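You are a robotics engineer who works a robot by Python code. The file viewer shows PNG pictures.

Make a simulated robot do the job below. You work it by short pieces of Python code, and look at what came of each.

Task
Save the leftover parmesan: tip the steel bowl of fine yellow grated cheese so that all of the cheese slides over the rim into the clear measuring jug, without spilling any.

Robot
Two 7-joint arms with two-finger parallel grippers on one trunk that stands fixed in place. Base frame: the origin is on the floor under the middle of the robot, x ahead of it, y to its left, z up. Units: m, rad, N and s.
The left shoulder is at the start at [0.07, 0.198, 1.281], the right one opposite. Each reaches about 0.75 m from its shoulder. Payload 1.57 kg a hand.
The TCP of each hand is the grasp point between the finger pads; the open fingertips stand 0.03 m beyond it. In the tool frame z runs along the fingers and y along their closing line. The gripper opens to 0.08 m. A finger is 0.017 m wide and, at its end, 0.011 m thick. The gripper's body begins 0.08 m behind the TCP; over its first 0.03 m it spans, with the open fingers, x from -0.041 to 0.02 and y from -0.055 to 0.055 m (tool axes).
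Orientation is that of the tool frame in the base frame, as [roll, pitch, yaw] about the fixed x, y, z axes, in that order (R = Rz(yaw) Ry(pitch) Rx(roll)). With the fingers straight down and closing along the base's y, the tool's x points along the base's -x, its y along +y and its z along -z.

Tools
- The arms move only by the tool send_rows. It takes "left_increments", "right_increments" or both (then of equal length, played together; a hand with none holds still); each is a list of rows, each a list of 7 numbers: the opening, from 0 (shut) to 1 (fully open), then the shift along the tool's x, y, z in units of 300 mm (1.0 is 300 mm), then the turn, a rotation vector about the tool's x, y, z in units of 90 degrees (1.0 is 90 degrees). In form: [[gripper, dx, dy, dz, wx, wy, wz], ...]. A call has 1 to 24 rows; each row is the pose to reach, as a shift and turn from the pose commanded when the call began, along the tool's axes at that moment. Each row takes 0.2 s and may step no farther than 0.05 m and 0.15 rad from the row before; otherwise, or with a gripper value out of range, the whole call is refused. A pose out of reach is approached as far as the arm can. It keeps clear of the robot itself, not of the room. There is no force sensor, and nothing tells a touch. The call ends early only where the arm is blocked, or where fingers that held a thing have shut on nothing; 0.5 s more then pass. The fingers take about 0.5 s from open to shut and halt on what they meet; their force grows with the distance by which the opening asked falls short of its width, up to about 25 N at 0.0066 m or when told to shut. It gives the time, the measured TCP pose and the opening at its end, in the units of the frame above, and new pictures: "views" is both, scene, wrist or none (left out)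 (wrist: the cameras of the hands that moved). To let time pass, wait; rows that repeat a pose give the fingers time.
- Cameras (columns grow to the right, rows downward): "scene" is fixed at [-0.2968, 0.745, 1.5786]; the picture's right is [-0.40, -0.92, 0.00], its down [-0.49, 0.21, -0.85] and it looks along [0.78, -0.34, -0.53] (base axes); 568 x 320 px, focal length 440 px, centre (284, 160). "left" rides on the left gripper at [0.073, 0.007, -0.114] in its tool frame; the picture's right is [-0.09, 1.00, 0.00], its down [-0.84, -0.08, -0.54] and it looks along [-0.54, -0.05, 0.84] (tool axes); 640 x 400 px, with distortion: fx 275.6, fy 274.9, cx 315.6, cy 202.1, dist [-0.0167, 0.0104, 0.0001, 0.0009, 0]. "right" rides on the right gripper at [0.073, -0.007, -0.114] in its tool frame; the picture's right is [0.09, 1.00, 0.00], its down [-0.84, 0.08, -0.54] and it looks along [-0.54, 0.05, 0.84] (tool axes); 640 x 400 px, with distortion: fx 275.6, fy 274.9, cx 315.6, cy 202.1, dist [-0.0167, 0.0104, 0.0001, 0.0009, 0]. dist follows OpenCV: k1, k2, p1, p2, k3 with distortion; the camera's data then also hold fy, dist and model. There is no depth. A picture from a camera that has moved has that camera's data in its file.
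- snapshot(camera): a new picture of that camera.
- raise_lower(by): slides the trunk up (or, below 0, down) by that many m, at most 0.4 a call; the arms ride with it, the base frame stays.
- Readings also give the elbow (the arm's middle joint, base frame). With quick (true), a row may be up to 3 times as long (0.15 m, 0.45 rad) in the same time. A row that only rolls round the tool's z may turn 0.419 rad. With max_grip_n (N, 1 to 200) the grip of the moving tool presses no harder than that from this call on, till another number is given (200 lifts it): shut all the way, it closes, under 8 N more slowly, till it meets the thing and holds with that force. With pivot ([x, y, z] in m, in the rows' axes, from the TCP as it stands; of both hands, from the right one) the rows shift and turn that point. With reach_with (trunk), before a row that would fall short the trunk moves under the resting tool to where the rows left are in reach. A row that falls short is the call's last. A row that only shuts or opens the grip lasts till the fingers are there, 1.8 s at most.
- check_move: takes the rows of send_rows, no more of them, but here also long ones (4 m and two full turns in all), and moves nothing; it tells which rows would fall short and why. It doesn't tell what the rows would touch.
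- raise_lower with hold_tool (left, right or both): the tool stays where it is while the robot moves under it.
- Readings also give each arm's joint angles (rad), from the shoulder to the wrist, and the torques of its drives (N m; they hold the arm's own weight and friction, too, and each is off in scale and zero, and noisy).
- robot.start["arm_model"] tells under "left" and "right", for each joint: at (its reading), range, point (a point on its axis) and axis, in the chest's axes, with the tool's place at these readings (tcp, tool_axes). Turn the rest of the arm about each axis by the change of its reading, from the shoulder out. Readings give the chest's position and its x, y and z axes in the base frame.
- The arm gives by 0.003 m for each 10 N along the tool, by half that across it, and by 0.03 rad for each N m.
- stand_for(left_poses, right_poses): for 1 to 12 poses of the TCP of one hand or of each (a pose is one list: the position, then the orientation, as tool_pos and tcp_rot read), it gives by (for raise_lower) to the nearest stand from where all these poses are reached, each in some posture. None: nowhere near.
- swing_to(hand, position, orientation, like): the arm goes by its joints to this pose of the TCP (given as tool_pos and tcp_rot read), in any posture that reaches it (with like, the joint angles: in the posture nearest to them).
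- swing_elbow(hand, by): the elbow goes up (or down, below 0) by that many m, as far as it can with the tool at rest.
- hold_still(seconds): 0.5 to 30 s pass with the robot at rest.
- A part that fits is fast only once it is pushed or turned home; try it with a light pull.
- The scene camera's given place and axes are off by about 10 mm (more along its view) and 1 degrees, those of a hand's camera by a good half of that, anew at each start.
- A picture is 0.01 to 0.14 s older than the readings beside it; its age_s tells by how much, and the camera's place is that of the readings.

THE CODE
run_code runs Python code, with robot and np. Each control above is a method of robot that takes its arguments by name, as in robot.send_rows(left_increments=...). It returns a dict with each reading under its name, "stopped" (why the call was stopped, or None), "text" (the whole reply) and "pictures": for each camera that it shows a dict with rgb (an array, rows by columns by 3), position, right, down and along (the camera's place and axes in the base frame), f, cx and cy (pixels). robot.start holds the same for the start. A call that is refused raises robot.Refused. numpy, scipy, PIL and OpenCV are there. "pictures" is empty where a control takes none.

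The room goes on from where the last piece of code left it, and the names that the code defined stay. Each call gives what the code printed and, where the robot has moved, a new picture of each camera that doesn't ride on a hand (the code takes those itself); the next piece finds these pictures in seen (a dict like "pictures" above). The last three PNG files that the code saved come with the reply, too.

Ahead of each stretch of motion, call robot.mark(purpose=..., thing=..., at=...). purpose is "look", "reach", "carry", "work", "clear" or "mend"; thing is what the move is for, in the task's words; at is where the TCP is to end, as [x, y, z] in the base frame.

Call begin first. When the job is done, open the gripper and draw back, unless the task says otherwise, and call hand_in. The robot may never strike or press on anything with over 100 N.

Request:
begin()

```text
The code runs in /workdir/runs/start0.
clock: 0.0
left_tool_pos: [0.2575, 0.3394, 1.2933]
left_tcp_rot: [3.141, 0.001, 3.139]
left_gripper_width: 0.0801
left_joint angles: [0.836, 2.117, -0.065, 2.236, 2.421, -1.916, 0.56]
left_joint torques: [2.03, 4.83, 4.47, -3.31, -0.7, 0.01, -0.02]
left_elbow: [-0.0064, 0.4127, 1.3857]
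right_tool_pos: [0.3875, 0.0523, 1.3016]
right_tcp_rot: [3.14, -0.002, -3.142]
right_gripper_width: 0.0801
right_joint angles: [2.101, 0.157, -1.347, 1.506, 2.1, -1.874, 1.494]
right_joint torques: [9.79, 2.49, 4.81, -2.48, -0.75, -0.01, -0.01]
right_elbow: [0.2812, -0.2114, 1.4138]
trunk travel left (down, up): [-0.854, 0.086]
chest position: [0.0021, 0.001, 1.2807]
chest axes: [[1.0, -0.0002, -0.0016], [0.0002, 1.0, -0.0013], [0.0016, 0.0013, 1.0]]
at 0 s; pictures: scene
```

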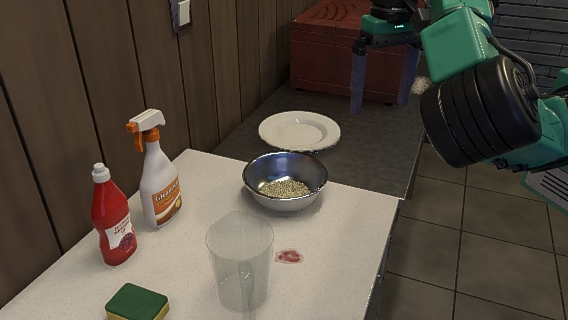

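```python
from PIL import Image
import cv2, json
print(robot.start.keys())
print(json.dumps(robot.start['arm_model'],default=lambda o:np.array(o).tolist()))
P={}
for c in ['scene','left','right']:
    r=robot.snapshot(camera=c)
    p=r['pictures'][c]; P[c]=p
    print(c,{k:v for k,v in p.items() if k!='rgb'})
    im=Image.fromarray(p['rgb']); im.resize((im.width*2,im.height*2),Image.LANCZOS).save(f'{c}0.png')
```

```text
dict_keys(['stopped', 'text', 'clock', 'left_tool_pos', 'left_tcp_rot', 'left_gripper_width', 'left_joint angles', 'left_joint torques', 'left_elbow', 'right_tool_pos', 'right_tcp_rot', 'right_gripper_width', 'right_joint angles', 'right_joint torques', 'right_elbow', 'trunk travel left (down, up)', 'chest position', 'chest axes', 'pictures', 'arm_model'])
{"left": {"at": [0.83654, 2.11639, -0.06475, 2.23594, 2.4206, -1.91672, 0.56043], "range": [[-1.15192, 2.96706], [-0.40143, 2.56563], [-2.56563, 2.56563], [0.03491, 2.51327], [-2.86234, 2.86234], [-2.00713, 2.00713], [-3.00197, 3.00197]], "point": [[0.0679, 0.1318, 0.0006], [0.0679, 0.1967, 0.0007], [0.039, 0.2607, 0.0268], [-0.0088, 0.411, 0.1073], [0.0675, 0.3845, 0.158], [0.2523, 0.3358, 0.2241], [0.2525, 0.336, 0.1691]], "axis": [[0.0, -1.0, -0.0013], [0.6689, -0.001, 0.7434], [0.3858, -0.8543, -0.3482], [0.5909, 0.5187, -0.6179], [-0.7956, 0.5016, -0.3397], [-0.5321, -0.8467, -0.004], [-0.0027, -0.003, 1.0]], "slides": [false, false, false, false, false, false, false], "tcp": [0.2529, 0.3365, 0.0141], "tool_axes": [[-1.0, 0.0007, -0.0027], [0.0007, 1.0, 0.003], [0.0027, 0.003, -1.0]]}, "right": {"at": [2.10155, 0.15638, -1.34792, 1.50604, 2.09928, -1.87413, 1.4933], "range": [[-1.15192, 2.96706], [-0.40143, 2.56563], [-2.56563, 2.56563], [0.03491, 2.51327], [-2.86234, 2.86234], [-2.00713, 2.00713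], [-3.00197, 3.00197]], "point": [[0.0679, -0.1352, 0.0002], [0.0679, -0.2, 0.0002], [0.1317, -0.2118, 0.0377], [0.281, -0.2124, 0.1328], [0.3113, -0.1317, 0.1737], [0.3829, 0.0482, 0.2321], [0.383, 0.0483, 0.1771]], "axis": [[0.0, -1.0, -0.0013], [0.5076, 0.0011, -0.8616], [0.8511, -0.1564, 0.5012], [-0.5247, -0.2195, 0.8225], [0.0737, 0.9509, 0.3007], [0.997, -0.0779, 0.0021], [0.0023, 0.0019, -1.0]], "slides": [false, false, false, false, false, false, false], "tcp": [0.3833, 0.0486, 0.0221], "tool_axes": [[-1.0, 0.0005, -0.0023], [0.0005, 1.0, 0.0019], [0.0023, 0.0019, -1.0]]}}
scene {'position': array([-0.2968,  0.745 ,  1.5786]), 'right': array([-0.3954, -0.9185,  0.    ]), 'down': array([-0.4878,  0.21  , -0.8473]), 'along': array([ 0.7782, -0.335 , -0.5311]), 'f': 439.6, 'cx': 284.0, 'cy': 160.0, 'age_s': 0.068}
left {'position': array([0.1844, 0.3463, 1.408 ]), 'right': array([9.340e-02, 9.957e-01, 7.000e-04]), 'down': array([ 0.8373, -0.079 ,  0.5409]), 'along': array([ 0.5387, -0.0499, -0.8411]), 'f': 275.6, 'cx': 315.6, 'cy': 202.1, 'fy': 274.9, 'dist': array([-0.0167,  0.0104,  0.0001,  0.0009,  0.    ]), 'model': 'radial', 'age_s': 0.023}
right {'position': array([0.3145, 0.0455, 1.416 ]), 'right': array([-9.030e-02,  9.959e-01, -3.000e-04]), 'down': array([0.8364, 0.076 , 0.5428]), 'along': array([ 0.5407,  0.0488, -0.8399]), 'f': 275.6, 'cx': 315.6, 'cy': 202.1, 'fy': 274.9, 'dist': array([-0.0167,  0.0104,  0.0001,  0.0009,  0.    ]), 'model': 'radial', 'age_s': 0.023}
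at 0 s; pictures: scene0.png, left0.png, right0.png
```

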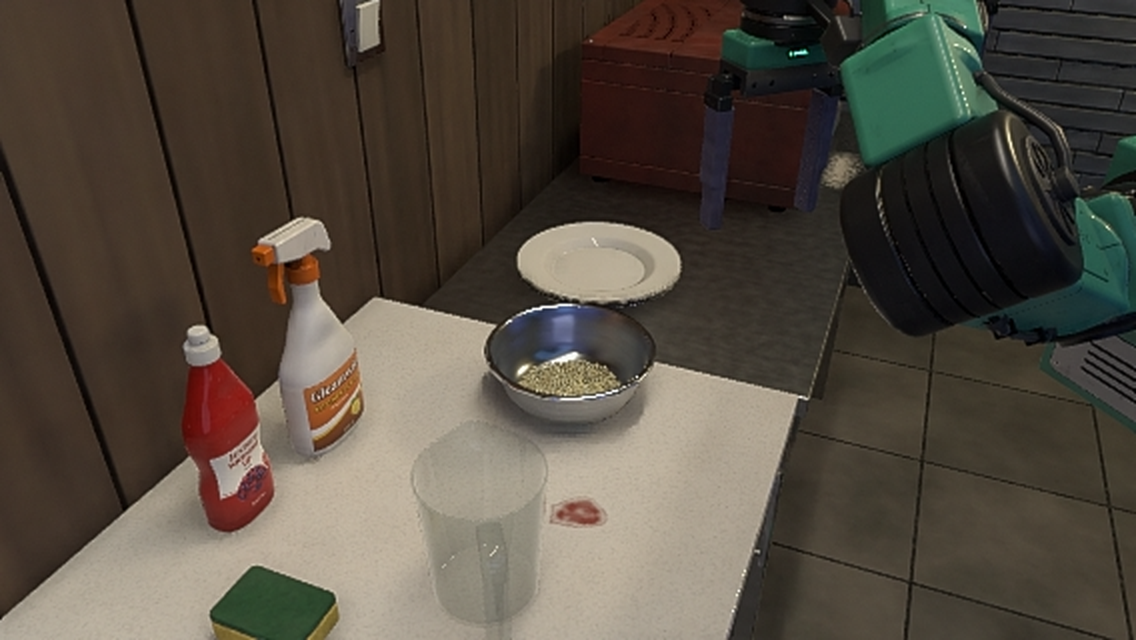

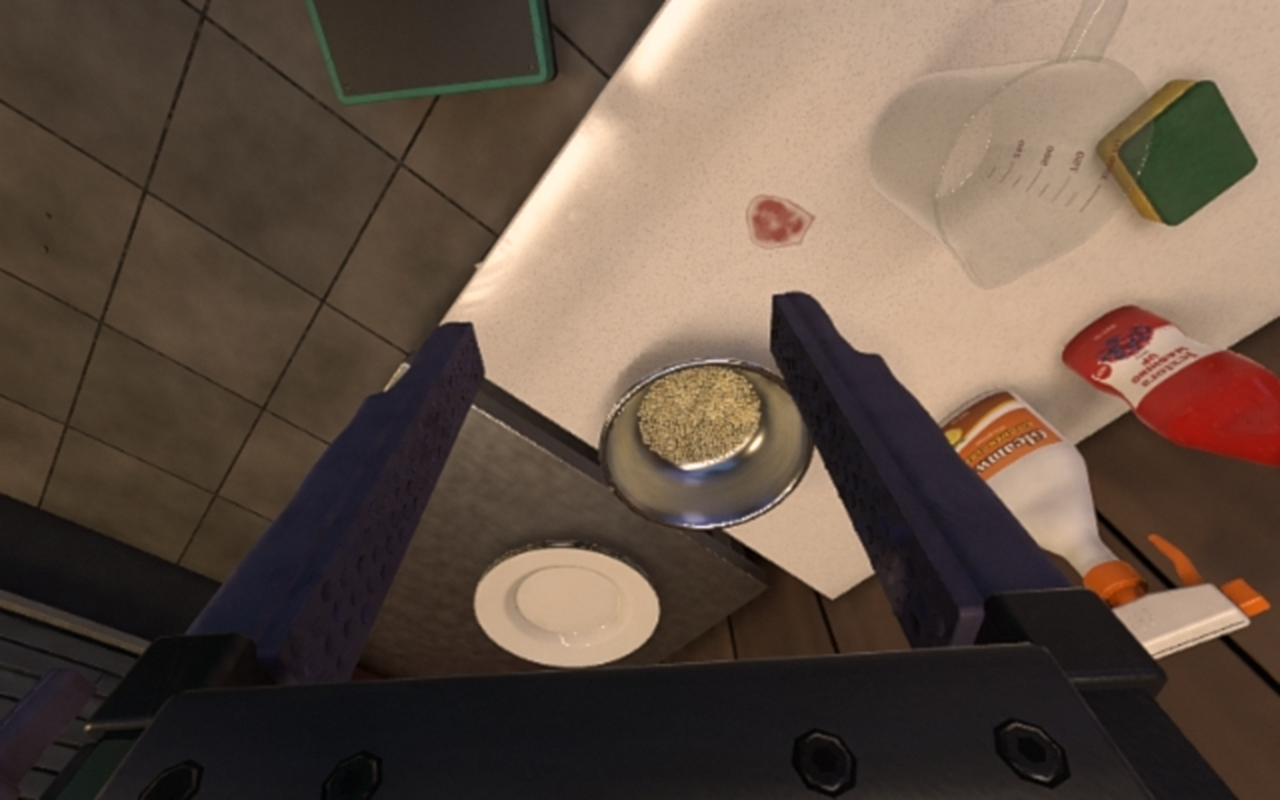

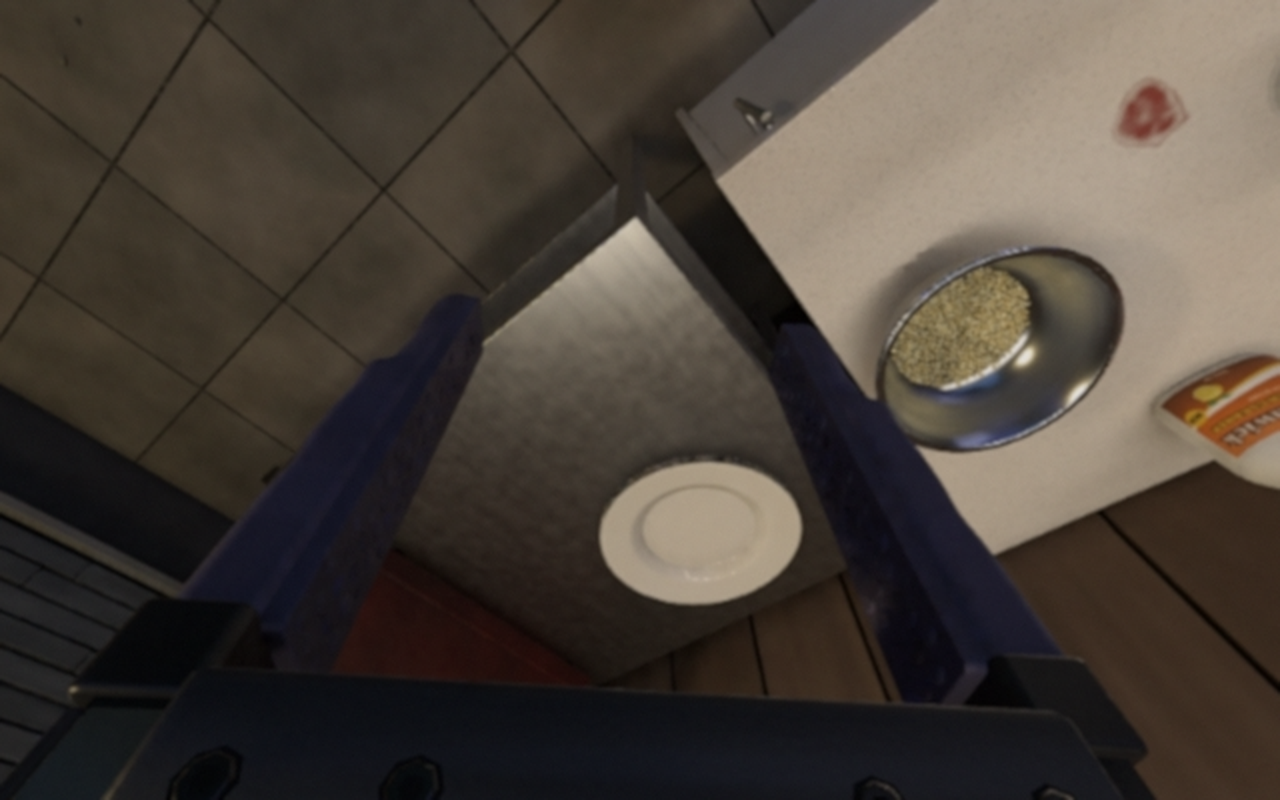

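```python
from scipy.spatial.transform import Rotation as Rot
from scipy.optimize import least_squares
def ray(p,u,v):
    fy=p.get('fy',p['f'])
    if 'dist' in p:
        K=np.array([[p['f'],0,p['cx']],[0,fy,p['cy']],[0,0,1]])
        x,y=cv2.undistortPoints(np.array([[[u,v]]],float),K,np.array(p['dist']))[0,0]
    else: x,y=(u-p['cx'])/p['f'],(v-p['cy'])/fy
    d=x*p['right']+y*p['down']+p['along']; return np.array(p['position']),d/np.linalg.norm(d)
def proj(p,X):
    X=np.atleast_2d(X)-p['position']
    c=np.stack([X@p['right'],X@p['down'],X@p['along']],1)
    fy=p.get('fy',p['f'])
    K=np.array([[p['f'],0,p['cx']],[0,fy,p['cy']],[0,0,1]])
    return cv2.projectPoints(c,np.zeros(3),np.zeros(3),K,np.array(p.get('dist',np.zeros(5)),float))[0][:,0]
def tri(obs):
    A=np.zeros((3,3));b=np.zeros(3);R=[]
    for p,u,v in obs:
        o,d=ray(p,u,v);M=np.eye(3)-np.outer(d,d);A+=M;b+=M@o;R.append((o,M))
    X=np.linalg.solve(A,b);return X,[round(np.linalg.norm(M@(X-o)),4) for o,M in R]
def onz(p,u,v,z):
    o,d=ray(p,u,v);return o+d*(z-o[2])/d[2]
S,L,Rr=P['scene'],P['left'],P['right']
print('stain',tri([(S,578/2,512/2),(L,778/2,220/2),(Rr,1149/2,112/2)]))
print('corner far',tri([(S,375/2,297/2),(L,832/2,599/2)]))
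print('corner near',tri([(S,799/2,397/2),(Rr,718/2,180/2)]))
print('cheese',tri([(S,568/2,383/2),(L,700/2,415/2),(Rr,960/2,328/2)]))
print('plate',tri([(S,599/2,263/2),(L,567/2,605/2),(Rr,700/2,532/2)]))
def crop(p,box,s,name,pts=None):
    im=Image.fromarray(p['rgb']).crop(box); im=im.resize((im.width*s,im.height*s),Image.BICUBIC)
    a=np.array(im)
    if pts is not None:
        for q,col in pts:
            for u,v in q:
                cv2.circle(a,(int(round((u+.5-box[0])*s-.5)),int(round((v+.5-box[1])*s-.5))),1,col,-1)
    Image.fromarray(a).save(name)
crop(S,(190,140,350,320),6,'a.png')
crop(L,(280,0,640,280),4,'b.png')
crop(Rr,(420,100,580,240),6,'c.png')
```

```text
stain (array([0.32033999, 0.46535113, 0.91454982]), [np.float64(0.0023), np.float64(0.0021), np.float64(0.0017)])
corner far (array([0.84712524, 0.56382614, 0.91472396]), [np.float64(0.0006), np.float64(0.0006)])
corner near (array([0.40200357, 0.12848042, 0.90947042]), [np.float64(0.0006), np.float64(0.0006)])
cheese (array([0.51705093, 0.38992388, 0.92388449]), [np.float64(0.0061), np.float64(0.0021), np.float64(0.004)])
plate (array([0.85908161, 0.18912734, 0.8849975 ]), [np.float64(0.0026), np.float64(0.0025), np.float64(0.0042)])
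at 0 s; pictures: a.png, b.png, c.png
```

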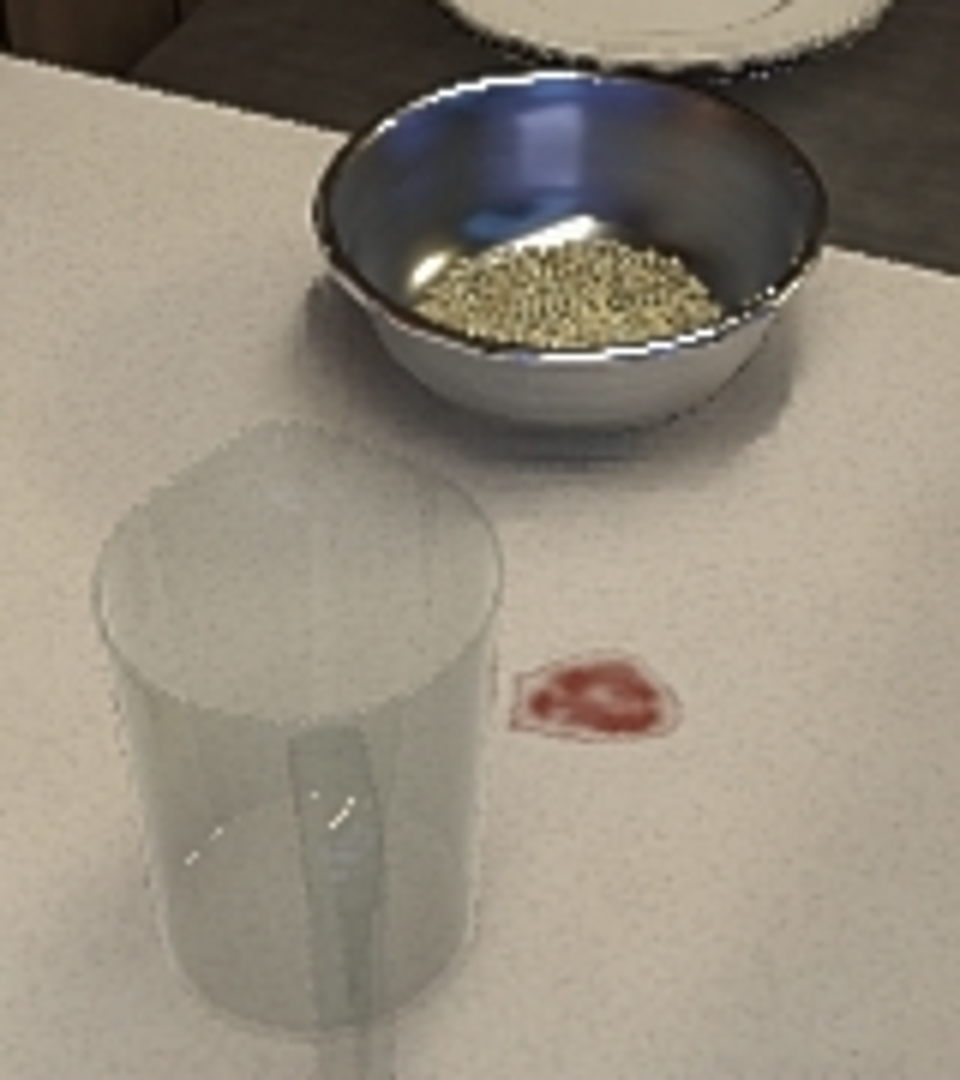

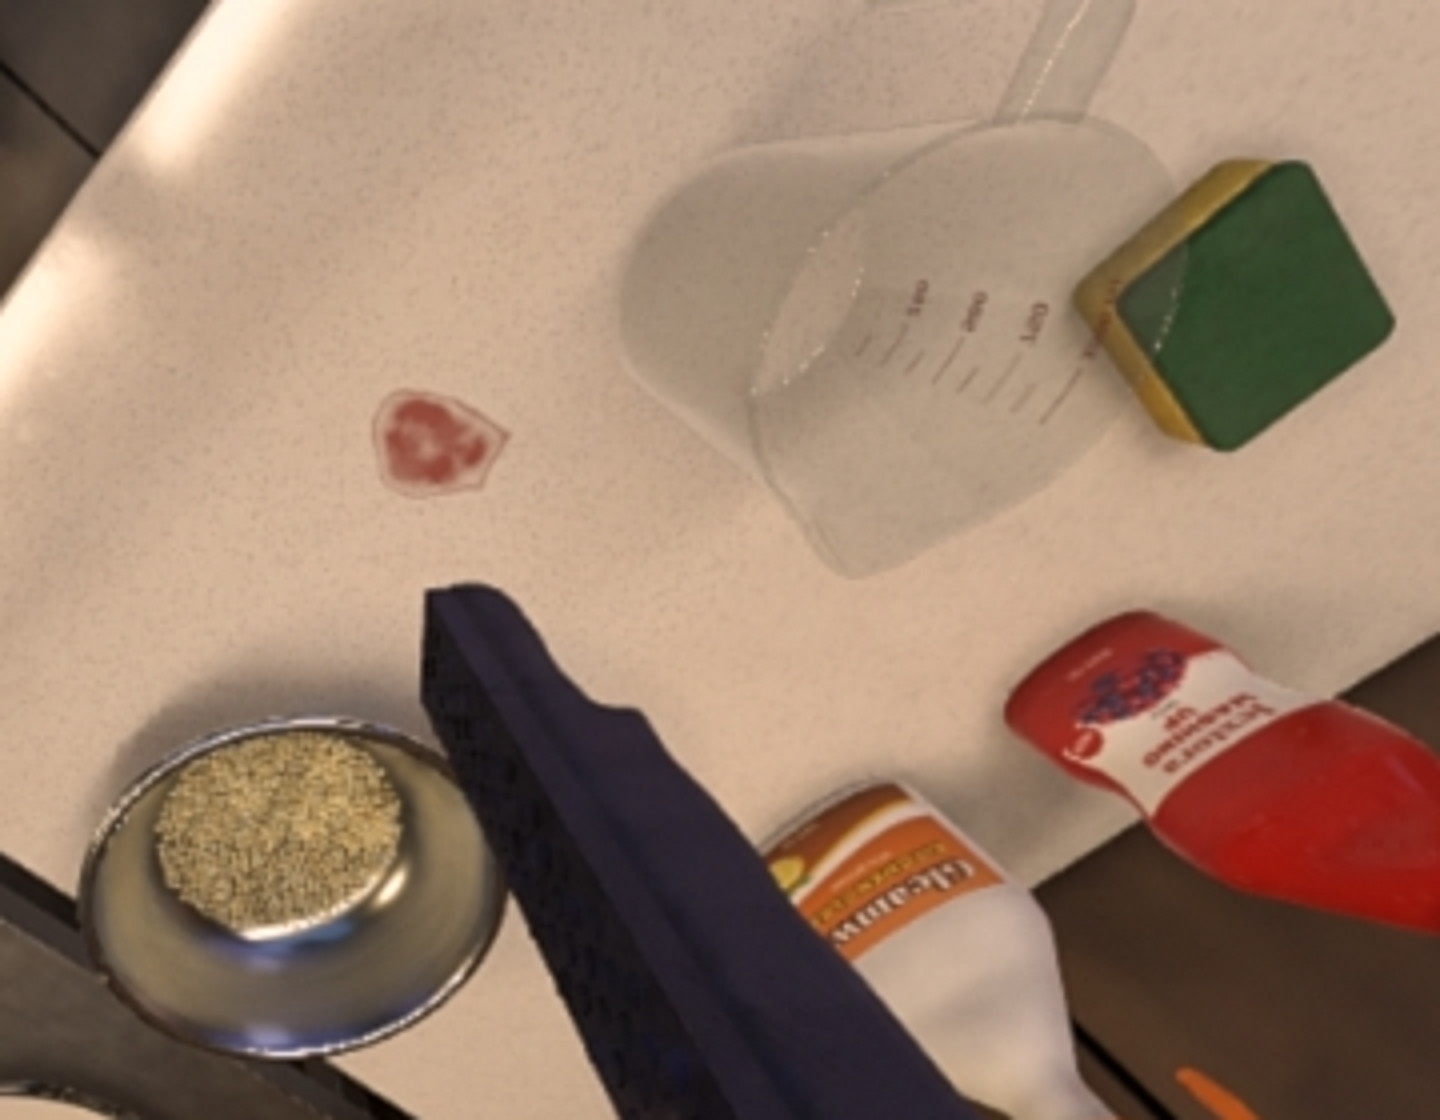

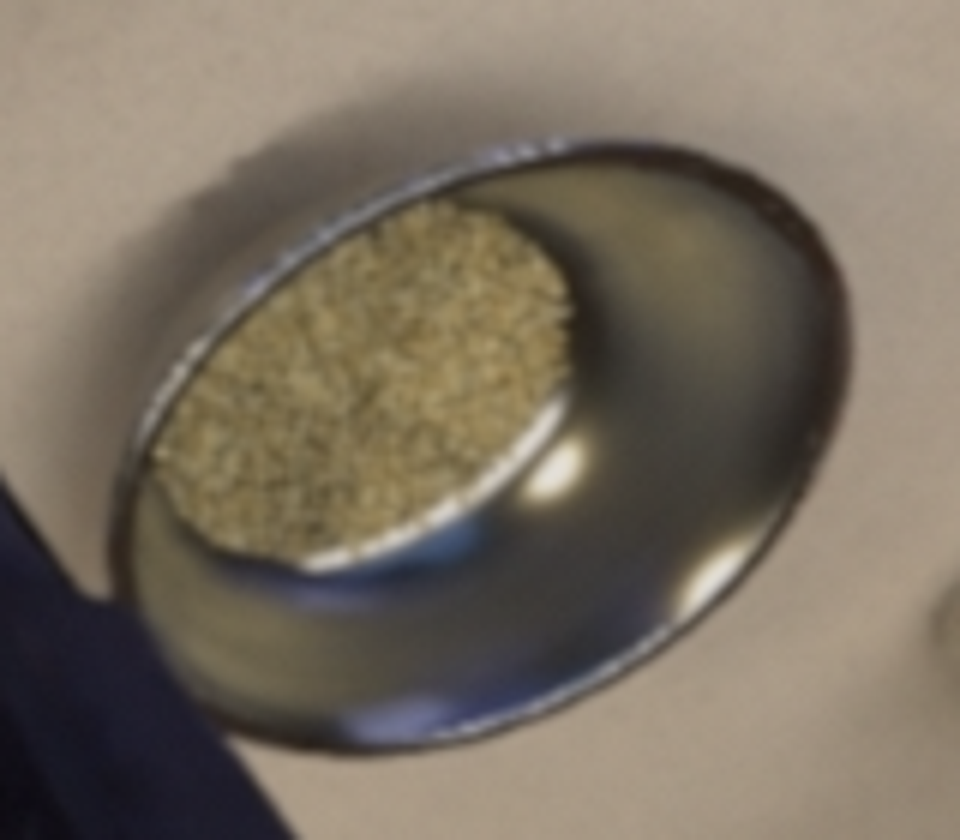

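```python
def cv(pts,box,s): return [((u+.5)/s-.5+box[0],(v+.5)/s-.5+box[1]) for u,v in pts]
bS=cv([(311,215),(345,148),(440,92),(565,70),(690,86),(790,140),(829,215),(795,285),(700,345),(580,364),(450,343),(350,285)],(190,140),6)
bL=cv([(78,905),(105,820),(190,745),(310,714),(400,728),(507,880),(480,958),(400,1030),(280,1061),(170,1035),(100,975)],(280,0),4)
bR=cv([(108,560),(135,430),(235,295),(400,185),(600,141),(740,170),(830,255),(853,350),(810,490),(690,630),(540,715),(370,756),(240,738)],(420,100),6)
def fitc(obs,x0,z=None):
    def f(x):
        zz=x[3] if z is None else z
        return [np.linalg.norm(onz(p,u,v,zz)[:2]-x[:2])-x[2] for p,pts in obs for u,v in pts]
    r=least_squares(f,x0 if z is None else x0[:3]);return r.x.round(4),np.std(r.fun).round(4)
print('bowl',fitc([(S,bS),(L,bL),(Rr,bR)],[.5,.39,.09,.97]))
print('bowl LR',fitc([(L,bL),(Rr,bR)],[.5,.39,.09,.97]))
for o in [(S,bS),(L,bL),(Rr,bR)]: print(fitc([o],[.5,.39,.09,.97],z=.975))
jS=cv([(92,590),(108,535),(150,492),(410,455),(470,495),(503,570),(480,635),(420,690),(300,724),(200,708),(125,660)],(190,140),6)
jL=cv([(750,410),(765,335),(820,235),(890,168),(990,124),(1080,117),(1150,155),(1185,230),(1175,310),(1110,430),(758,470)],(280,0),4)
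print('jug',fitc([(S,jS),(L,jL)],[.25,.6,.06,1.07]))
print('spout',tri([(S,*cv([(285,420)],(190,140),6)[0]),(L,*cv([(850,578)],(280,0),4)[0])]))
jbS=cv([(168,950),(200,1000),(260,1030),(320,1036),(410,1005),(465,945)],(190,140),6)
jbL=cv([(740,150),(680,185),(635,245),(618,310),(635,370)],(280,0),4)
print('jug base',fitc([(S,jbS),(L,jbL)],[.25,.6,.05,.91],z=.913),fitc([(S,jbS)],[.25,.6,.05,.91],z=.913),fitc([(L,jbL)],[.25,.6,.05,.91],z=.913))
cL=cv([(157,830),(185,770),(290,733),(370,755),(402,820),(370,885),(260,927),(190,895)],(280,0),4)
cR=cv([(155,460),(200,535),(300,567),(450,495),(560,390),(570,290),(510,225),(430,203)],(420,100),6)
print('cheese',fitc([(L,cL),(Rr,cR)],[.5,.39,.05,.92]))
print('soap base',onz(S,118,255,.913),'spray',onz(S,163,220,.913), 'spray nozzle',tri([(S,131,127),(L,1250/2,597/2)]))
print('sponge',onz(S,137,302,.94))
print('edge',onz(L,333,0,.913),onz(L,220,160,.913))
```

```text
bowl (array([0.5191, 0.3896, 0.1044, 0.9815]), np.float64(0.0016))
bowl LR (array([0.5164, 0.3871, 0.1031, 0.9852]), np.float64(0.001))
(array([0.5288, 0.3871, 0.106 ]), np.float64(0.0012))
(array([0.5247, 0.3882, 0.106 ]), np.float64(0.0011))
(array([0.5209, 0.3951, 0.1053]), np.float64(0.0007))
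jug (array([0.2706, 0.5848, 0.0606, 1.0564]), np.float64(0.0011))
spout (array([0.33833524, 0.56810474, 1.05872867]), [np.float64(0.0001), np.float64(0.0001)])
jug base (array([0.2707, 0.5857, 0.0498]), np.float64(0.0014)) (array([0.272 , 0.5869, 0.0495]), np.float64(0.0002)) (array([0.2682, 0.5845, 0.0491]), np.float64(0.0001))
cheese (array([0.5173, 0.3874, 0.0642, 0.9211]), np.float64(0.0022))
soap base [0.46934447 0.79832813 0.913     ] spray [0.54757317 0.68991953 0.913     ] spray nozzle (array([0.51983346, 0.71815597, 1.176543  ]), [np.float64(0.0011), np.float64(0.0011)])
sponge [0.30058159 0.77672078 0.94      ]
edge [0.1545731  0.37473143 0.913     ] [0.38658582 0.14053436 0.913     ]
at 0 s; pictures: none, as the robot has not moved
```

```python
def circ(c,r,z,n=90):
    t=np.linspace(0,2*np.pi,n,endpoint=False);return np.stack([c[0]+r*np.cos(t),c[1]+r*np.sin(t),np.full(n,z)],1)
ims=[robot.snapshot(camera='scene')['pictures']['scene']['rgb'].astype(float) for i in range(6)]
S2=dict(S);S2['rgb']=np.clip(255*(np.mean(ims,0)/255)**0.7,0,255).astype(np.uint8)
x,_=fitc([(S,bS)],[.5,.39,.09,.97],z=.984);print(x)
crop(S2,(232,142,340,222),12,'a.png')
crop(S2,(232,142,340,222),12,'b.png',[(proj(S,circ(x,x[2],.984,200)),(255,0,0)),(proj(S,circ(x,.07,.914,200)),(0,255,0)),(proj(S,circ(x,.088,.95,200)),(0,255,255)),(proj(S,circ(x,.08,.93,200)),(255,255,0))])
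crop(L,(292,172,416,272),10,'c.png')
```

```text
[0.5165 0.3925 0.1044]
at 0 s; pictures: a.png, b.png, c.png
```

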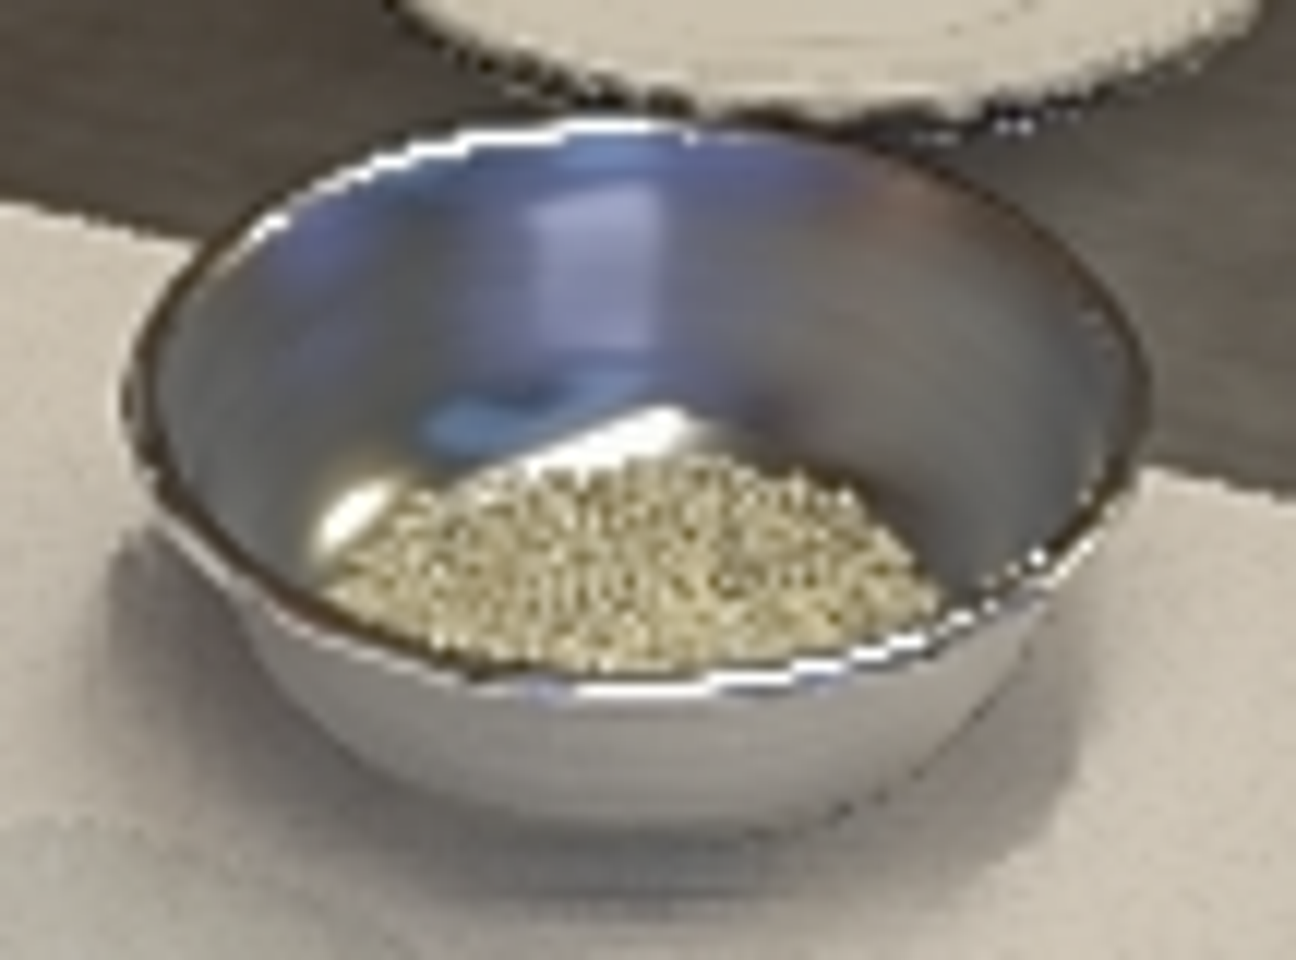

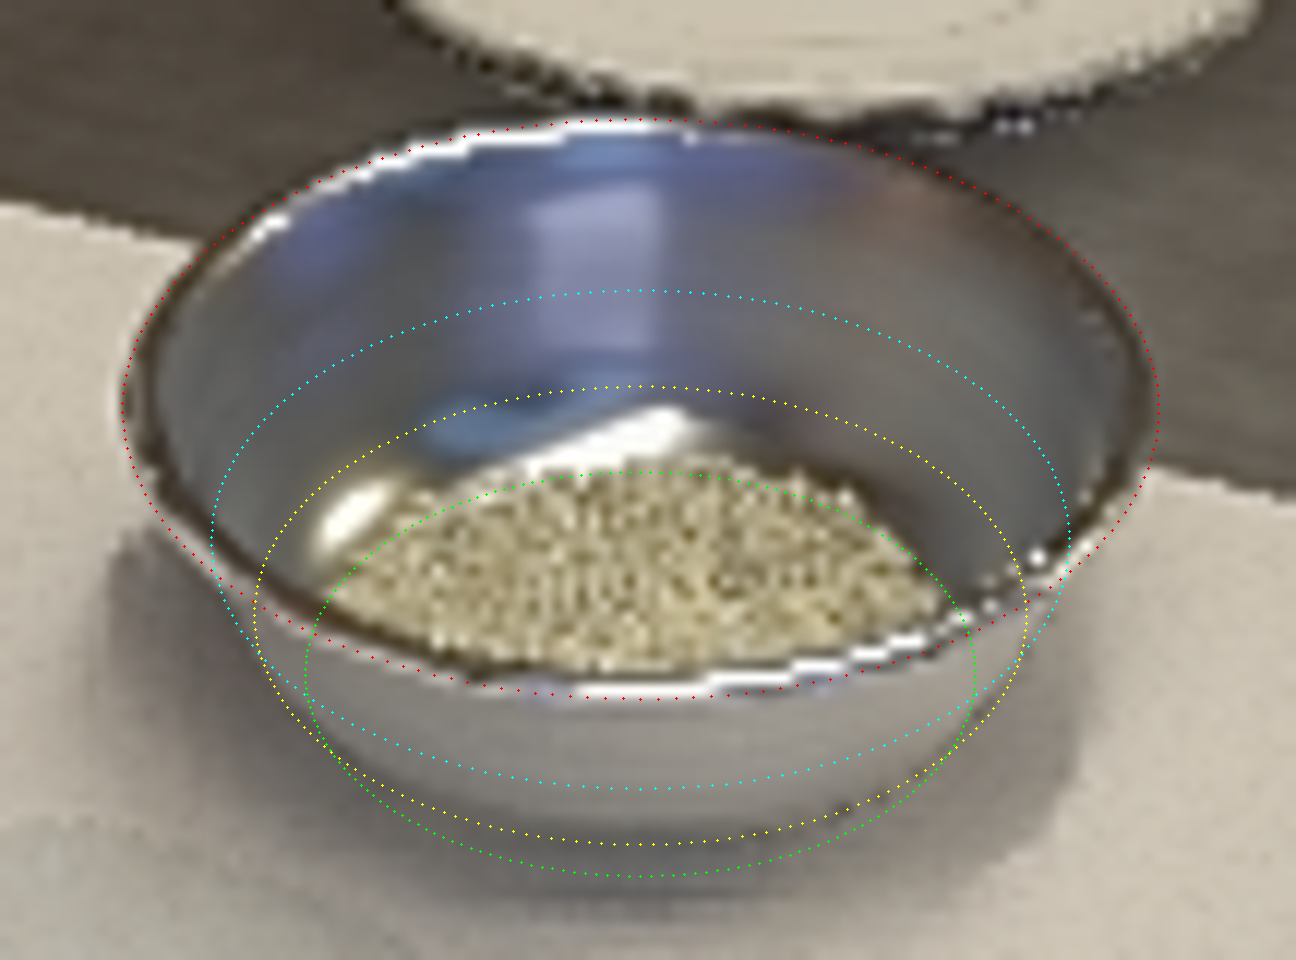

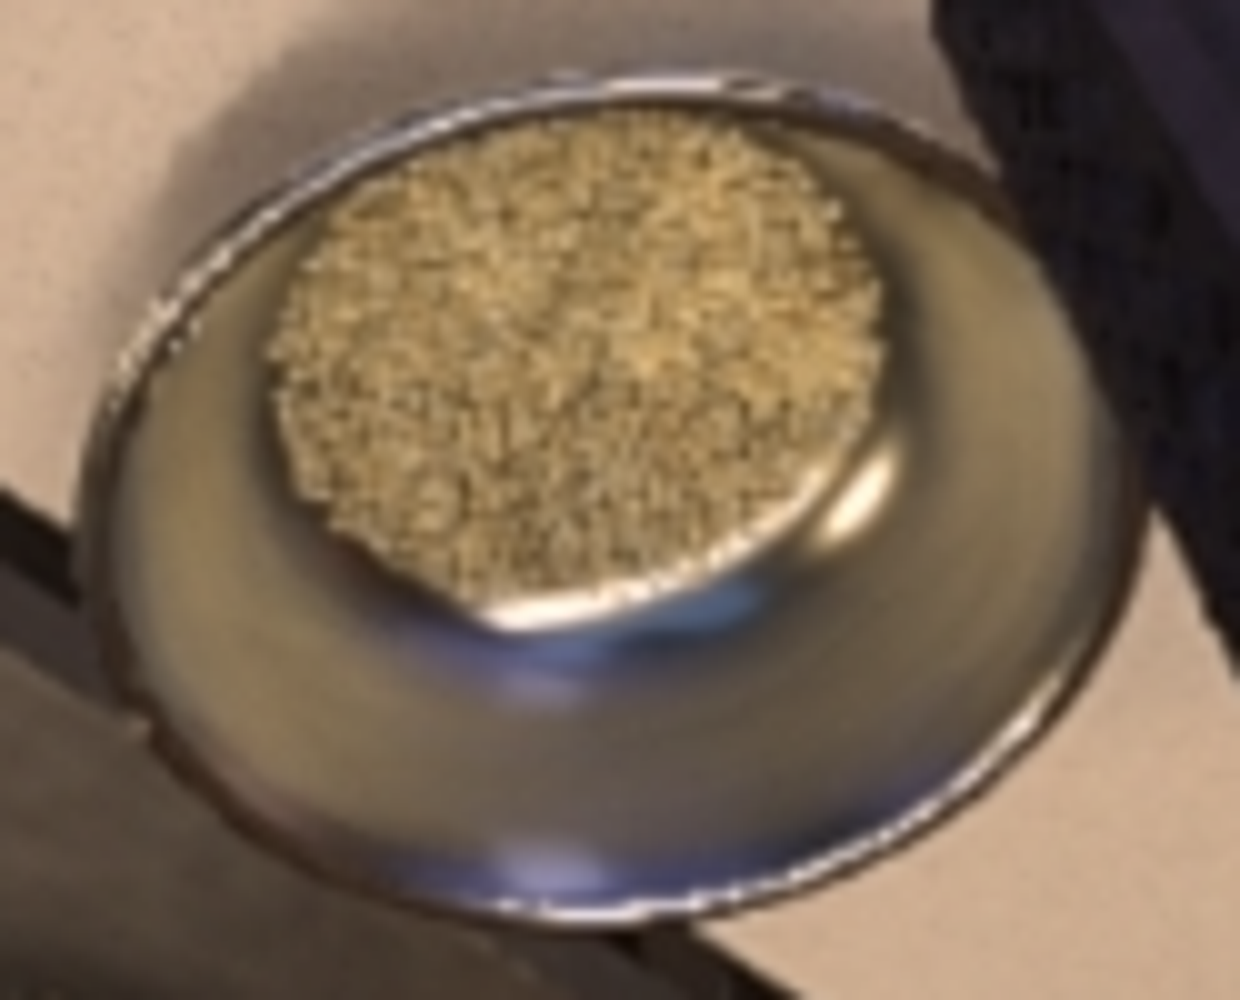

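```python
D=np.radians
def T(R,p):
    M=np.eye(4);M[:3,:3]=R;M[:3,3]=p;return M
def pose(r,h='left'): return T(Rot.from_euler('xyz',r[h+'_tcp_rot']).as_matrix(),r[h+'_tool_pos'])
def rows(T0,Ts,g):
    out=[]
    gs=np.broadcast_to(g,(len(Ts),))
    for M,gg in zip(Ts,gs):
        d=np.linalg.inv(T0)@M
        out.append([float(gg)]+(d[:3,3]/.3).tolist()+(Rot.from_matrix(d[:3,:3]).as_rotvec()/(np.pi/2)).tolist())
    return out
def Rb(yaw,tilt): return Rot.from_euler('ZY',[yaw,tilt],degrees=True).as_matrix()
B0=np.array([.517,.388,.984]);J=np.array([.2705,.585,1.057])
def graspT(a=21,az=0,r=.0995,dz=-.003):
    a=D(a);z=np.array([np.sin(a),0,-np.cos(a)]);y=np.array([np.cos(a),0,np.sin(a)])
    return T(Rb(az,0),[0,0,0])@T(np.stack([np.cross(y,z),y,z],1),[-r,0,dz])
LIP=np.array([.102,0,0])
def bowl_at(lip,yaw,tilt):
    R=Rb(yaw,tilt);return T(R,np.array(lip)-R@LIP)
T0=pose(robot.start)
def plan(dg,dp,az=0):
    G=graspT(az=az)
    g=T(Rb(dg,0),B0)@G
    pre=g@T(np.eye(3),[0,0,-.08])
    d=Rb(dp,0)[:,0]
    Ts=[pre,g,T(Rb(dg,0),B0+[0,0,.1])@G]
    Ts.append(bowl_at(J-.06*d+[0,0,.07],dp,30)@G)
    for t,h in [(50,.04),(70,.015),(85,.005),(100,0),(115,0),(125,0)]:
        Ts.append(bowl_at(J-.015*d+[0,0,h],dp,t)@G)
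    return Ts
for dg,dp in [(120,140),(120,170),(140,170),(140,200),(140,220),(160,190)]:
    r=robot.check_move(left_increments=rows(T0,plan(dg,dp),.5))
    print(dg,dp,r['text'])
```

```text
120 140 left hand would fall short: row 1, 2, 3, 9, 10 (row 1: joint 1, 2 at its end (1 is at the shoulder); short by 0.065 m and 0.105 rad; no clear posture reaches the last pose from here; it does with the tool turned by [-0.105, 0.087, 0.506] rad about the base axes; with reach_with the robot looks for a place from which the rows are in reach)
120 170 left hand would fall short: row 1, 2, 3, 4 (row 1: joint 1, 2 at its end (1 is at the shoulder); short by 0.065 m and 0.105 rad; another posture of the arm reaches the last pose; with reach_with the robot looks for a place from which the rows are in reach)
140 170 left hand would fall short: row 1, 2, 3, 4 (row 1: joint 1, 2 at its end (1 is at the shoulder); short by 0.1 m and 0.209 rad; another posture of the arm reaches the last pose; with reach_with the robot looks for a place from which the rows are in reach)
140 200 left hand would fall short: row 1, 2, 3, 4, 5 (row 1: joint 1, 2 at its end (1 is at the shoulder); short by 0.1 m and 0.209 rad; another posture of the arm reaches the last pose; with reach_with the robot looks for a place from which the rows are in reach)
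140 220 left hand would fall short: row 1, 2, 3, 4, 5 (row 1: joint 1, 2 at its end (1 is at the shoulder); short by 0.1 m and 0.209 rad; another posture of the arm reaches the last pose; with reach_with the robot looks for a place from which the rows are in reach)
160 190 left hand would fall short: row 1, 2, 3, 4, 5 (row 1: joint 1, 2 at its end (1 is at the shoulder); short by 0.126 m and 0.349 rad; another posture of the arm reaches the last pose; with reach_with the robot looks for a place from which the rows are in reach)
at 0 s; pictures: scene
```

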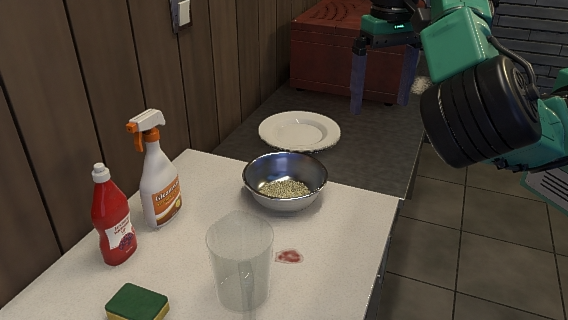

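```python
AM=robot.start['arm_model']['left']
q_at=np.array(AM['at']);RG=np.array(AM['range']);PT=np.array(AM['point']);AX=np.array(AM['axis']);AX/=np.linalg.norm(AX,axis=1)[:,None]
CH=T(np.array(robot.start['chest axes']).T,robot.start['chest position'])
def fk(q,dz=0):
    M=CH.copy();M[2,3]+=dz;pts=[]
    for i in range(7):
        pts.append(M[:3,:3]@PT[i]+M[:3,3])
        R=Rot.from_rotvec(AX[i]*(q[i]-q_at[i])).as_matrix()
        M=M@T(R,PT[i]-R@PT[i])
    return M@T(np.array(AM['tool_axes']).T,AM['tcp']),np.array(pts)
print(fk(q_at)[0].round(3))
for dg,dp in [(80,150),(80,170),(90,150),(90,165),(90,180),(90,200),(100,165),(100,185),(110,180)]:
    r=robot.check_move(left_increments=rows(T0,plan(dg,dp),.5))
    print(dg,dp,r['text'])
print(r.keys())
```

```text
[[-1.000e+00  1.000e-03  1.000e-03  2.550e-01]
 [ 1.000e-03  1.000e+00  2.000e-03  3.370e-01]
 [-1.000e-03  2.000e-03 -1.000e+00  1.294e+00]
 [ 0.000e+00  0.000e+00  0.000e+00  1.000e+00]]
80 150 left hand would fall short: row 10 (row 10: joint 6 at its end (1 is at the shoulder); short by 0.013 m and 0.07 rad; the last pose is in reach with the trunk moved by -0.1 m; with reach_with the robot looks for a place from which the rows are in reach)
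80 170 every row is in reach
90 150 left hand would fall short: row 2, 10 (row 2: joint 1, 2 at its end (1 is at the shoulder); short by 0.037 m and 0.0 rad; the last pose is in reach with the trunk moved by -0.1 m; with reach_with the robot looks for a place from which the rows are in reach)
90 165 left hand would fall short: row 2 (row 2: joint 1, 2 at its end (1 is at the shoulder); short by 0.037 m and 0.0 rad; another posture of the arm reaches the last pose; with reach_with the robot looks for a place from which the rows are in reach)
90 180 left hand would fall short: row 2, 4 (row 2: joint 1, 2 at its end (1 is at the shoulder); short by 0.037 m and 0.0 rad; another posture of the arm reaches the last pose; with reach_with the robot looks for a place from which the rows are in reach)
90 200 left hand would fall short: row 2, 4, 5 (row 2: joint 1, 2 at its end (1 is at the shoulder); short by 0.037 m and 0.0 rad; another posture of the arm reaches the last pose; with reach_with the robot looks for a place from which the rows are in reach)
100 165 left hand would fall short: row 1, 2, 3 (row 1: joint 1, 2 at its end (1 is at the shoulder); short by 0.019 m and 0.017 rad; another posture of the arm reaches the last pose; with reach_with the robot looks for a place from which the rows are in reach)
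100 185 left hand would fall short: row 1, 2, 3, 4 (row 1: joint 1, 2 at its end (1 is at the shoulder); short by 0.019 m and 0.017 rad; another posture of the arm reaches the last pose; with reach_with the robot looks for a place from which the rows are in reach)
110 180 left hand would fall short: row 1, 2, 3, 4 (row 1: joint 1, 2 at its end (1 is at the shoulder); short by 0.043 m and 0.052 rad; another posture of the arm reaches the last pose; with reach_with the robot looks for a place from which the rows are in reach)
dict_keys(['stopped', 'text', 'left hand would fall short', 'pictures'])
at 0 s; pictures: scene
```

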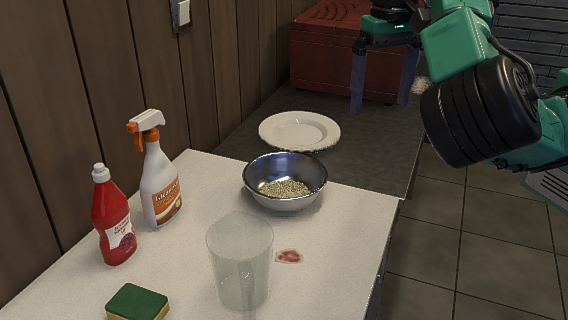

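```python
from scipy.spatial.transform import Slerp
def ik(M,q0,dz=0):
    mid=RG.mean(1);hw=(RG[:,1]-RG[:,0])/2
    def f(q):
        F,_=fk(q,dz)
        return np.r_[(F[:3,3]-M[:3,3])*100,Rot.from_matrix(F[:3,:3]@M[:3,:3].T).as_rotvec()*30,(q-q0)*.3,.15*((q-mid)/hw)**5]
    r=least_squares(f,np.clip(q0,RG[:,0]+.021,RG[:,1]-.021),bounds=(RG[:,0]+.02,RG[:,1]-.02));return r.x,np.linalg.norm(r.fun[:6])/100
def interp(A,B,ss):
    sl=Slerp([0,1],Rot.from_matrix([A[:3,:3],B[:3,:3]]))
    return [T(sl(s).as_matrix(),A[:3,3]*(1-s)+B[:3,3]*s) for s in ss]
np.set_printoptions(precision=3,suppress=True,linewidth=160)
for dg,dp,dz in [(75,170,0),(90,170,-.08)]:
    q=q_at.copy();A=T0;print(dg,dp,dz)
    for M in plan(dg,dp):
        for m in interp(A,M,np.linspace(0,1,6)[1:]): q,e=ik(m,q,dz)
        A=M;pts=fk(q,dz)[1];print(q,round(e,4),'el',pts[3],'wr',pts[5],'tcp',M[:3,3])
for dg,dp in [(70,160),(70,170),(75,170),(75,180),(75,190),(80,175)]:
    r=robot.check_move(left_increments=rows(T0,plan(dg,dp)+plan(dg,dp)[::-1][1:],.5))
    print(dg,dp,r['text'])
```

```text
75 170 0
[-0.889  2.496  0.595  1.941  1.652 -1.19   0.79 ] 0.0 el [0.247 0.336 1.395] wr [0.464 0.191 1.252] tcp [0.484 0.264 1.056]
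[-1.118  2.459  0.578  1.831  1.468 -1.08   0.814] 0.0 el [0.263 0.344 1.349] wr [0.472 0.219 1.177] tcp [0.491 0.292 0.981]
[-0.889  2.37   0.672  1.904  1.617 -1.304  0.681] 0.0 el [0.232 0.359 1.385] wr [0.472 0.219 1.277] tcp [0.491 0.292 1.081]
[-1.123  2.346  1.211  0.416  1.81  -1.7    0.999] 0.0047 el [0.249 0.358 1.356] wr [0.466 0.546 1.431] tcp [0.503 0.544 1.225]
[-0.546  1.536  1.133  1.444  1.626 -1.667  1.266] 0.0 el [0.089 0.448 1.289] wr [0.315 0.577 1.433] tcp [0.415 0.56  1.249]
[-0.464  1.137  1.377  1.711  1.596 -1.663  1.179] 0.0 el [0.039 0.436 1.207] wr [0.2   0.597 1.398] tcp [0.356 0.57  1.26 ]
[-0.465  0.907  1.561  1.785  1.712 -1.625  1.047] 0.0 el [0.011 0.412 1.163] wr [0.12  0.612 1.355] tcp [0.306 0.579 1.262]
[-0.445  0.723  1.699  1.757  1.883 -1.603  0.879] 0.0 el [-0.006  0.384  1.13 ] wr [0.051 0.624 1.296] tcp [0.254 0.588 1.256]
[-0.414  0.598  1.797  1.631  2.074 -1.625  0.699] 0.0 el [-0.013  0.361  1.108] wr [-0.002  0.633  1.226] tcp [0.204 0.597 1.241]
[-0.405  0.545  1.834  1.493  2.21  -1.66   0.57 ] 0.0 el [-0.015  0.35   1.1  ] wr [-0.027  0.637  1.173] tcp [0.174 0.602 1.224]
90 170 -0.08
[-0.957  2.546  0.866  1.62   1.815 -1.52   0.81 ] 0.0001 el [0.259 0.32  1.312] wr [0.517 0.185 1.252] tcp [0.517 0.26  1.056]
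[-1.089  2.488  0.791  1.638  1.686 -1.369  0.832] 0.0 el [0.266 0.334 1.281] wr [0.517 0.213 1.177] tcp [0.517 0.288 0.981]
[-0.932  2.47   0.9    1.597  1.786 -1.59   0.73 ] 0.0 el [0.248 0.336 1.312] wr [0.517 0.213 1.277] tcp [0.517 0.288 1.081]
[-1.01   2.383  1.383  0.402  1.607 -1.839  1.022] 0.0269 el [0.242 0.35  1.303] wr [0.447 0.53  1.422] tcp [0.503 0.544 1.225]
[-0.592  1.767  1.304  1.182  1.662 -1.81   1.234] 0.0 el [0.118 0.437 1.259] wr [0.315 0.577 1.433] tcp [0.415 0.56  1.249]
[-0.416  1.372  1.456  1.531  1.633 -1.784  1.241] 0.0 el [0.064 0.448 1.179] wr [0.2   0.597 1.398] tcp [0.356 0.57  1.26 ]
[-0.431  1.138  1.657  1.66   1.718 -1.735  1.17 ] 0.0 el [0.035 0.436 1.13 ] wr [0.12  0.612 1.355] tcp [0.306 0.579 1.262]
[-0.437  0.933  1.804  1.697  1.869 -1.67   1.053] 0.0 el [0.011 0.414 1.089] wr [0.051 0.624 1.296] tcp [0.254 0.588 1.256]
[-0.401  0.766  1.894  1.651  2.038 -1.637  0.909] 0.0 el [-0.001  0.39   1.056] wr [-0.002  0.633  1.226] tcp [0.204 0.597 1.241]
[-0.378  0.674  1.928  1.579  2.163 -1.631  0.798] 0.0 el [-0.005  0.374  1.038] wr [-0.027  0.637  1.173] tcp [0.174 0.602 1.224]
70 160 every row is in reach
70 170 left hand would fall short: row 4 (row 4: the arm is stretched; short by 0.007 m and 0.035 rad; another posture of the arm reaches the last pose; with reach_with the robot looks for a place from which the rows are in reach)
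75 170 every row is in reach
75 180 left hand would fall short: row 4, 16, 17 (row 4: joint 1 at its end (1 is at the shoulder); short by 0.043 m and 0.244 rad; another posture of the arm reaches the last pose; with reach_with the robot looks for a place from which the rows are in reach)
75 190 left hand would fall short: row 4, 5, 16, 17 (row 4: joint 1 at its end (1 is at the shoulder); short by 0.076 m and 0.436 rad; another posture of the arm reaches the last pose; with reach_with the robot looks for a place from which the rows are in reach)
80 175 left hand would fall short: row 4, 16 (row 4: joint 1 at its end (1 is at the shoulder); short by 0.027 m and 0.14 rad; another posture of the arm reaches the last pose; with reach_with the robot looks for a place from which the rows are in reach)
at 0 s; pictures: scene
```

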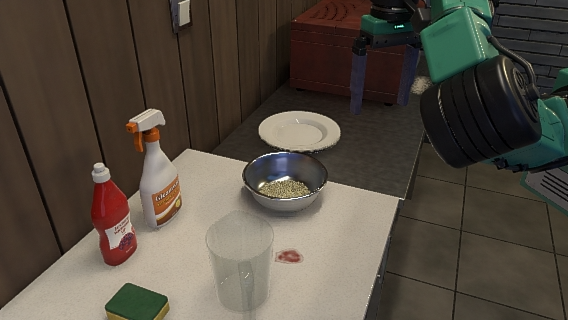

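```python
CMD=T0.copy()
def ease(n):
    t=np.linspace(0,1,n+1)[1:];return t*t*(3-2*t)
def go(Ts,g,views='both',check=True,**kw):
    global CMD,last
    rw=rows(CMD,Ts,g)
    if check:
        c=robot.check_move(left_increments=rw)
        assert 'every row is in reach' in c['text'],c['text']
    r=robot.send_rows(left_increments=rw,views=views,**kw);last=r
    CMD=Ts[-1].copy();M=pose(r)
    print('stopped',r['stopped'],'t',r['clock'],'pos',M[:3,3],'err',(M[:3,3]-CMD[:3,3])*1000,'rot err',np.degrees(Rot.from_matrix(CMD[:3,:3].T@M[:3,:3]).as_rotvec()),'w',r['left_gripper_width'])
    print(' q',r['left_joint angles'],'tq',r['left_joint torques'],'el',r['left_elbow'],'chest',r['chest position'])
    return r
DG=70;G=graspT()
g=T(Rb(DG,0),B0)@G;pre=g@T(np.eye(3),[0,0,-.07])
robot.mark(purpose='reach',thing='steel bowl',at=g[:3,3].tolist())
s=ease(13)
r=go(interp(CMD,pre,s),1-.45*s)
L1=r['pictures']['left']
crop(L1,(0,0,640,400),2,'a.png',[(proj(L1,circ(B0,.1035,B0[2],120)),(255,0,0)),(proj(L1,circ(J,.0606,J[2],60)),(0,255,0))])
```

```text
stopped None t 4.2 pos [0.473 0.271 1.048] err [-1.189 -0.428  1.549] rot err [ 0.11   0.125 -0.165] w 0.0428
 q [-0.869, 2.414, 0.571, 2.04, 1.55, -1.178, 0.766] tq [10.28, 1.95, 5.39, -1.89, -0.72, -0.24, -0.03] el [0.2343, 0.3514, 1.3881] chest [0.003, 0.0018, 1.2806]
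Traceback (most recent call last):
  File "code8", line 22, in <module>
    crop(L1,(0,0,640,400),2,'a.png',[(proj(L1,circ(B0,.1035,B0[2],120)),(255,0,0)),(proj(L1,circ(J,.0606,J[2],60)),(0,255,0))])
    ~~~~^^^^^^^^^^^^^^^^^^^^^^^^^^^^^^^^^^^^^^^^^^^^^^^^^^^^^^^^^^^^^^^^^^^^^^^^^^^^^^^^^^^^^^^^^^^^^^^^^^^^^^^^^^^^^^^^^^^^^^^
  File "code2", line 36, in crop
    cv2.circle(a,(int(round((u+.5-box[0])*s-.5)),int(round((v+.5-box[1])*s-.5))),1,col,-1)
    ~~~~~~~~~~^^^^^^^^^^^^^^^^^^^^^^^^^^^^^^^^^^^^^^^^^^^^^^^^^^^^^^^^^^^^^^^^^^^^^^^^^^^^
cv2.error: OpenCV(4.12.0) :-1: error: (-5:Bad argument) in function 'circle'
> Overload resolution failed:
>  - Can't parse 'center'. Sequence item with index 0 has a wrong type
>  - Can't parse 'center'. Sequence item with index 0 has a wrong type
at 4 s; pictures: scene
```

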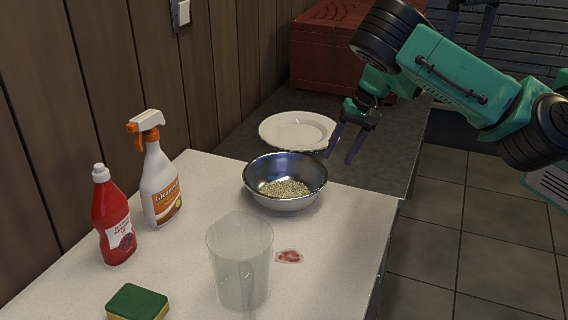

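```python
def crop(p,box,s,name,pts=None):
    im=Image.fromarray(p['rgb']).crop(box); im=im.resize((im.width*s,im.height*s),Image.BICUBIC)
    a=np.array(im)
    for q,col in (pts or []):
        for u,v in q:
            if abs(u)<2000 and abs(v)<2000: cv2.circle(a,(int(round((u+.5-box[0])*s-.5)),int(round((v+.5-box[1])*s-.5))),1,col,-1)
    Image.fromarray(a).save(name)
def tf(M,X): return np.atleast_2d(X)@M[:3,:3].T+M[:3,3]
M=pose(last);w=last['left_gripper_width']/2
tips=tf(M,[[sx*.0085,sy*w,.03] for sx in(-1,1) for sy in(-1,1)])
crop(L1,(0,0,640,400),2,'a.png',[(proj(L1,circ(B0,.1035,B0[2],120)),(255,0,0)),(proj(L1,tips),(0,255,0)),(proj(L1,g[:3,3]),(0,255,255))])
S1=seen['scene']
crop(S1,(230,90,400,220),7,'b.png',[(proj(S1,circ(B0,.1035,B0[2],120)),(255,0,0)),(proj(S1,tips),(0,255,0))])
```

```text
at 4 s; pictures: a.png, b.png
```

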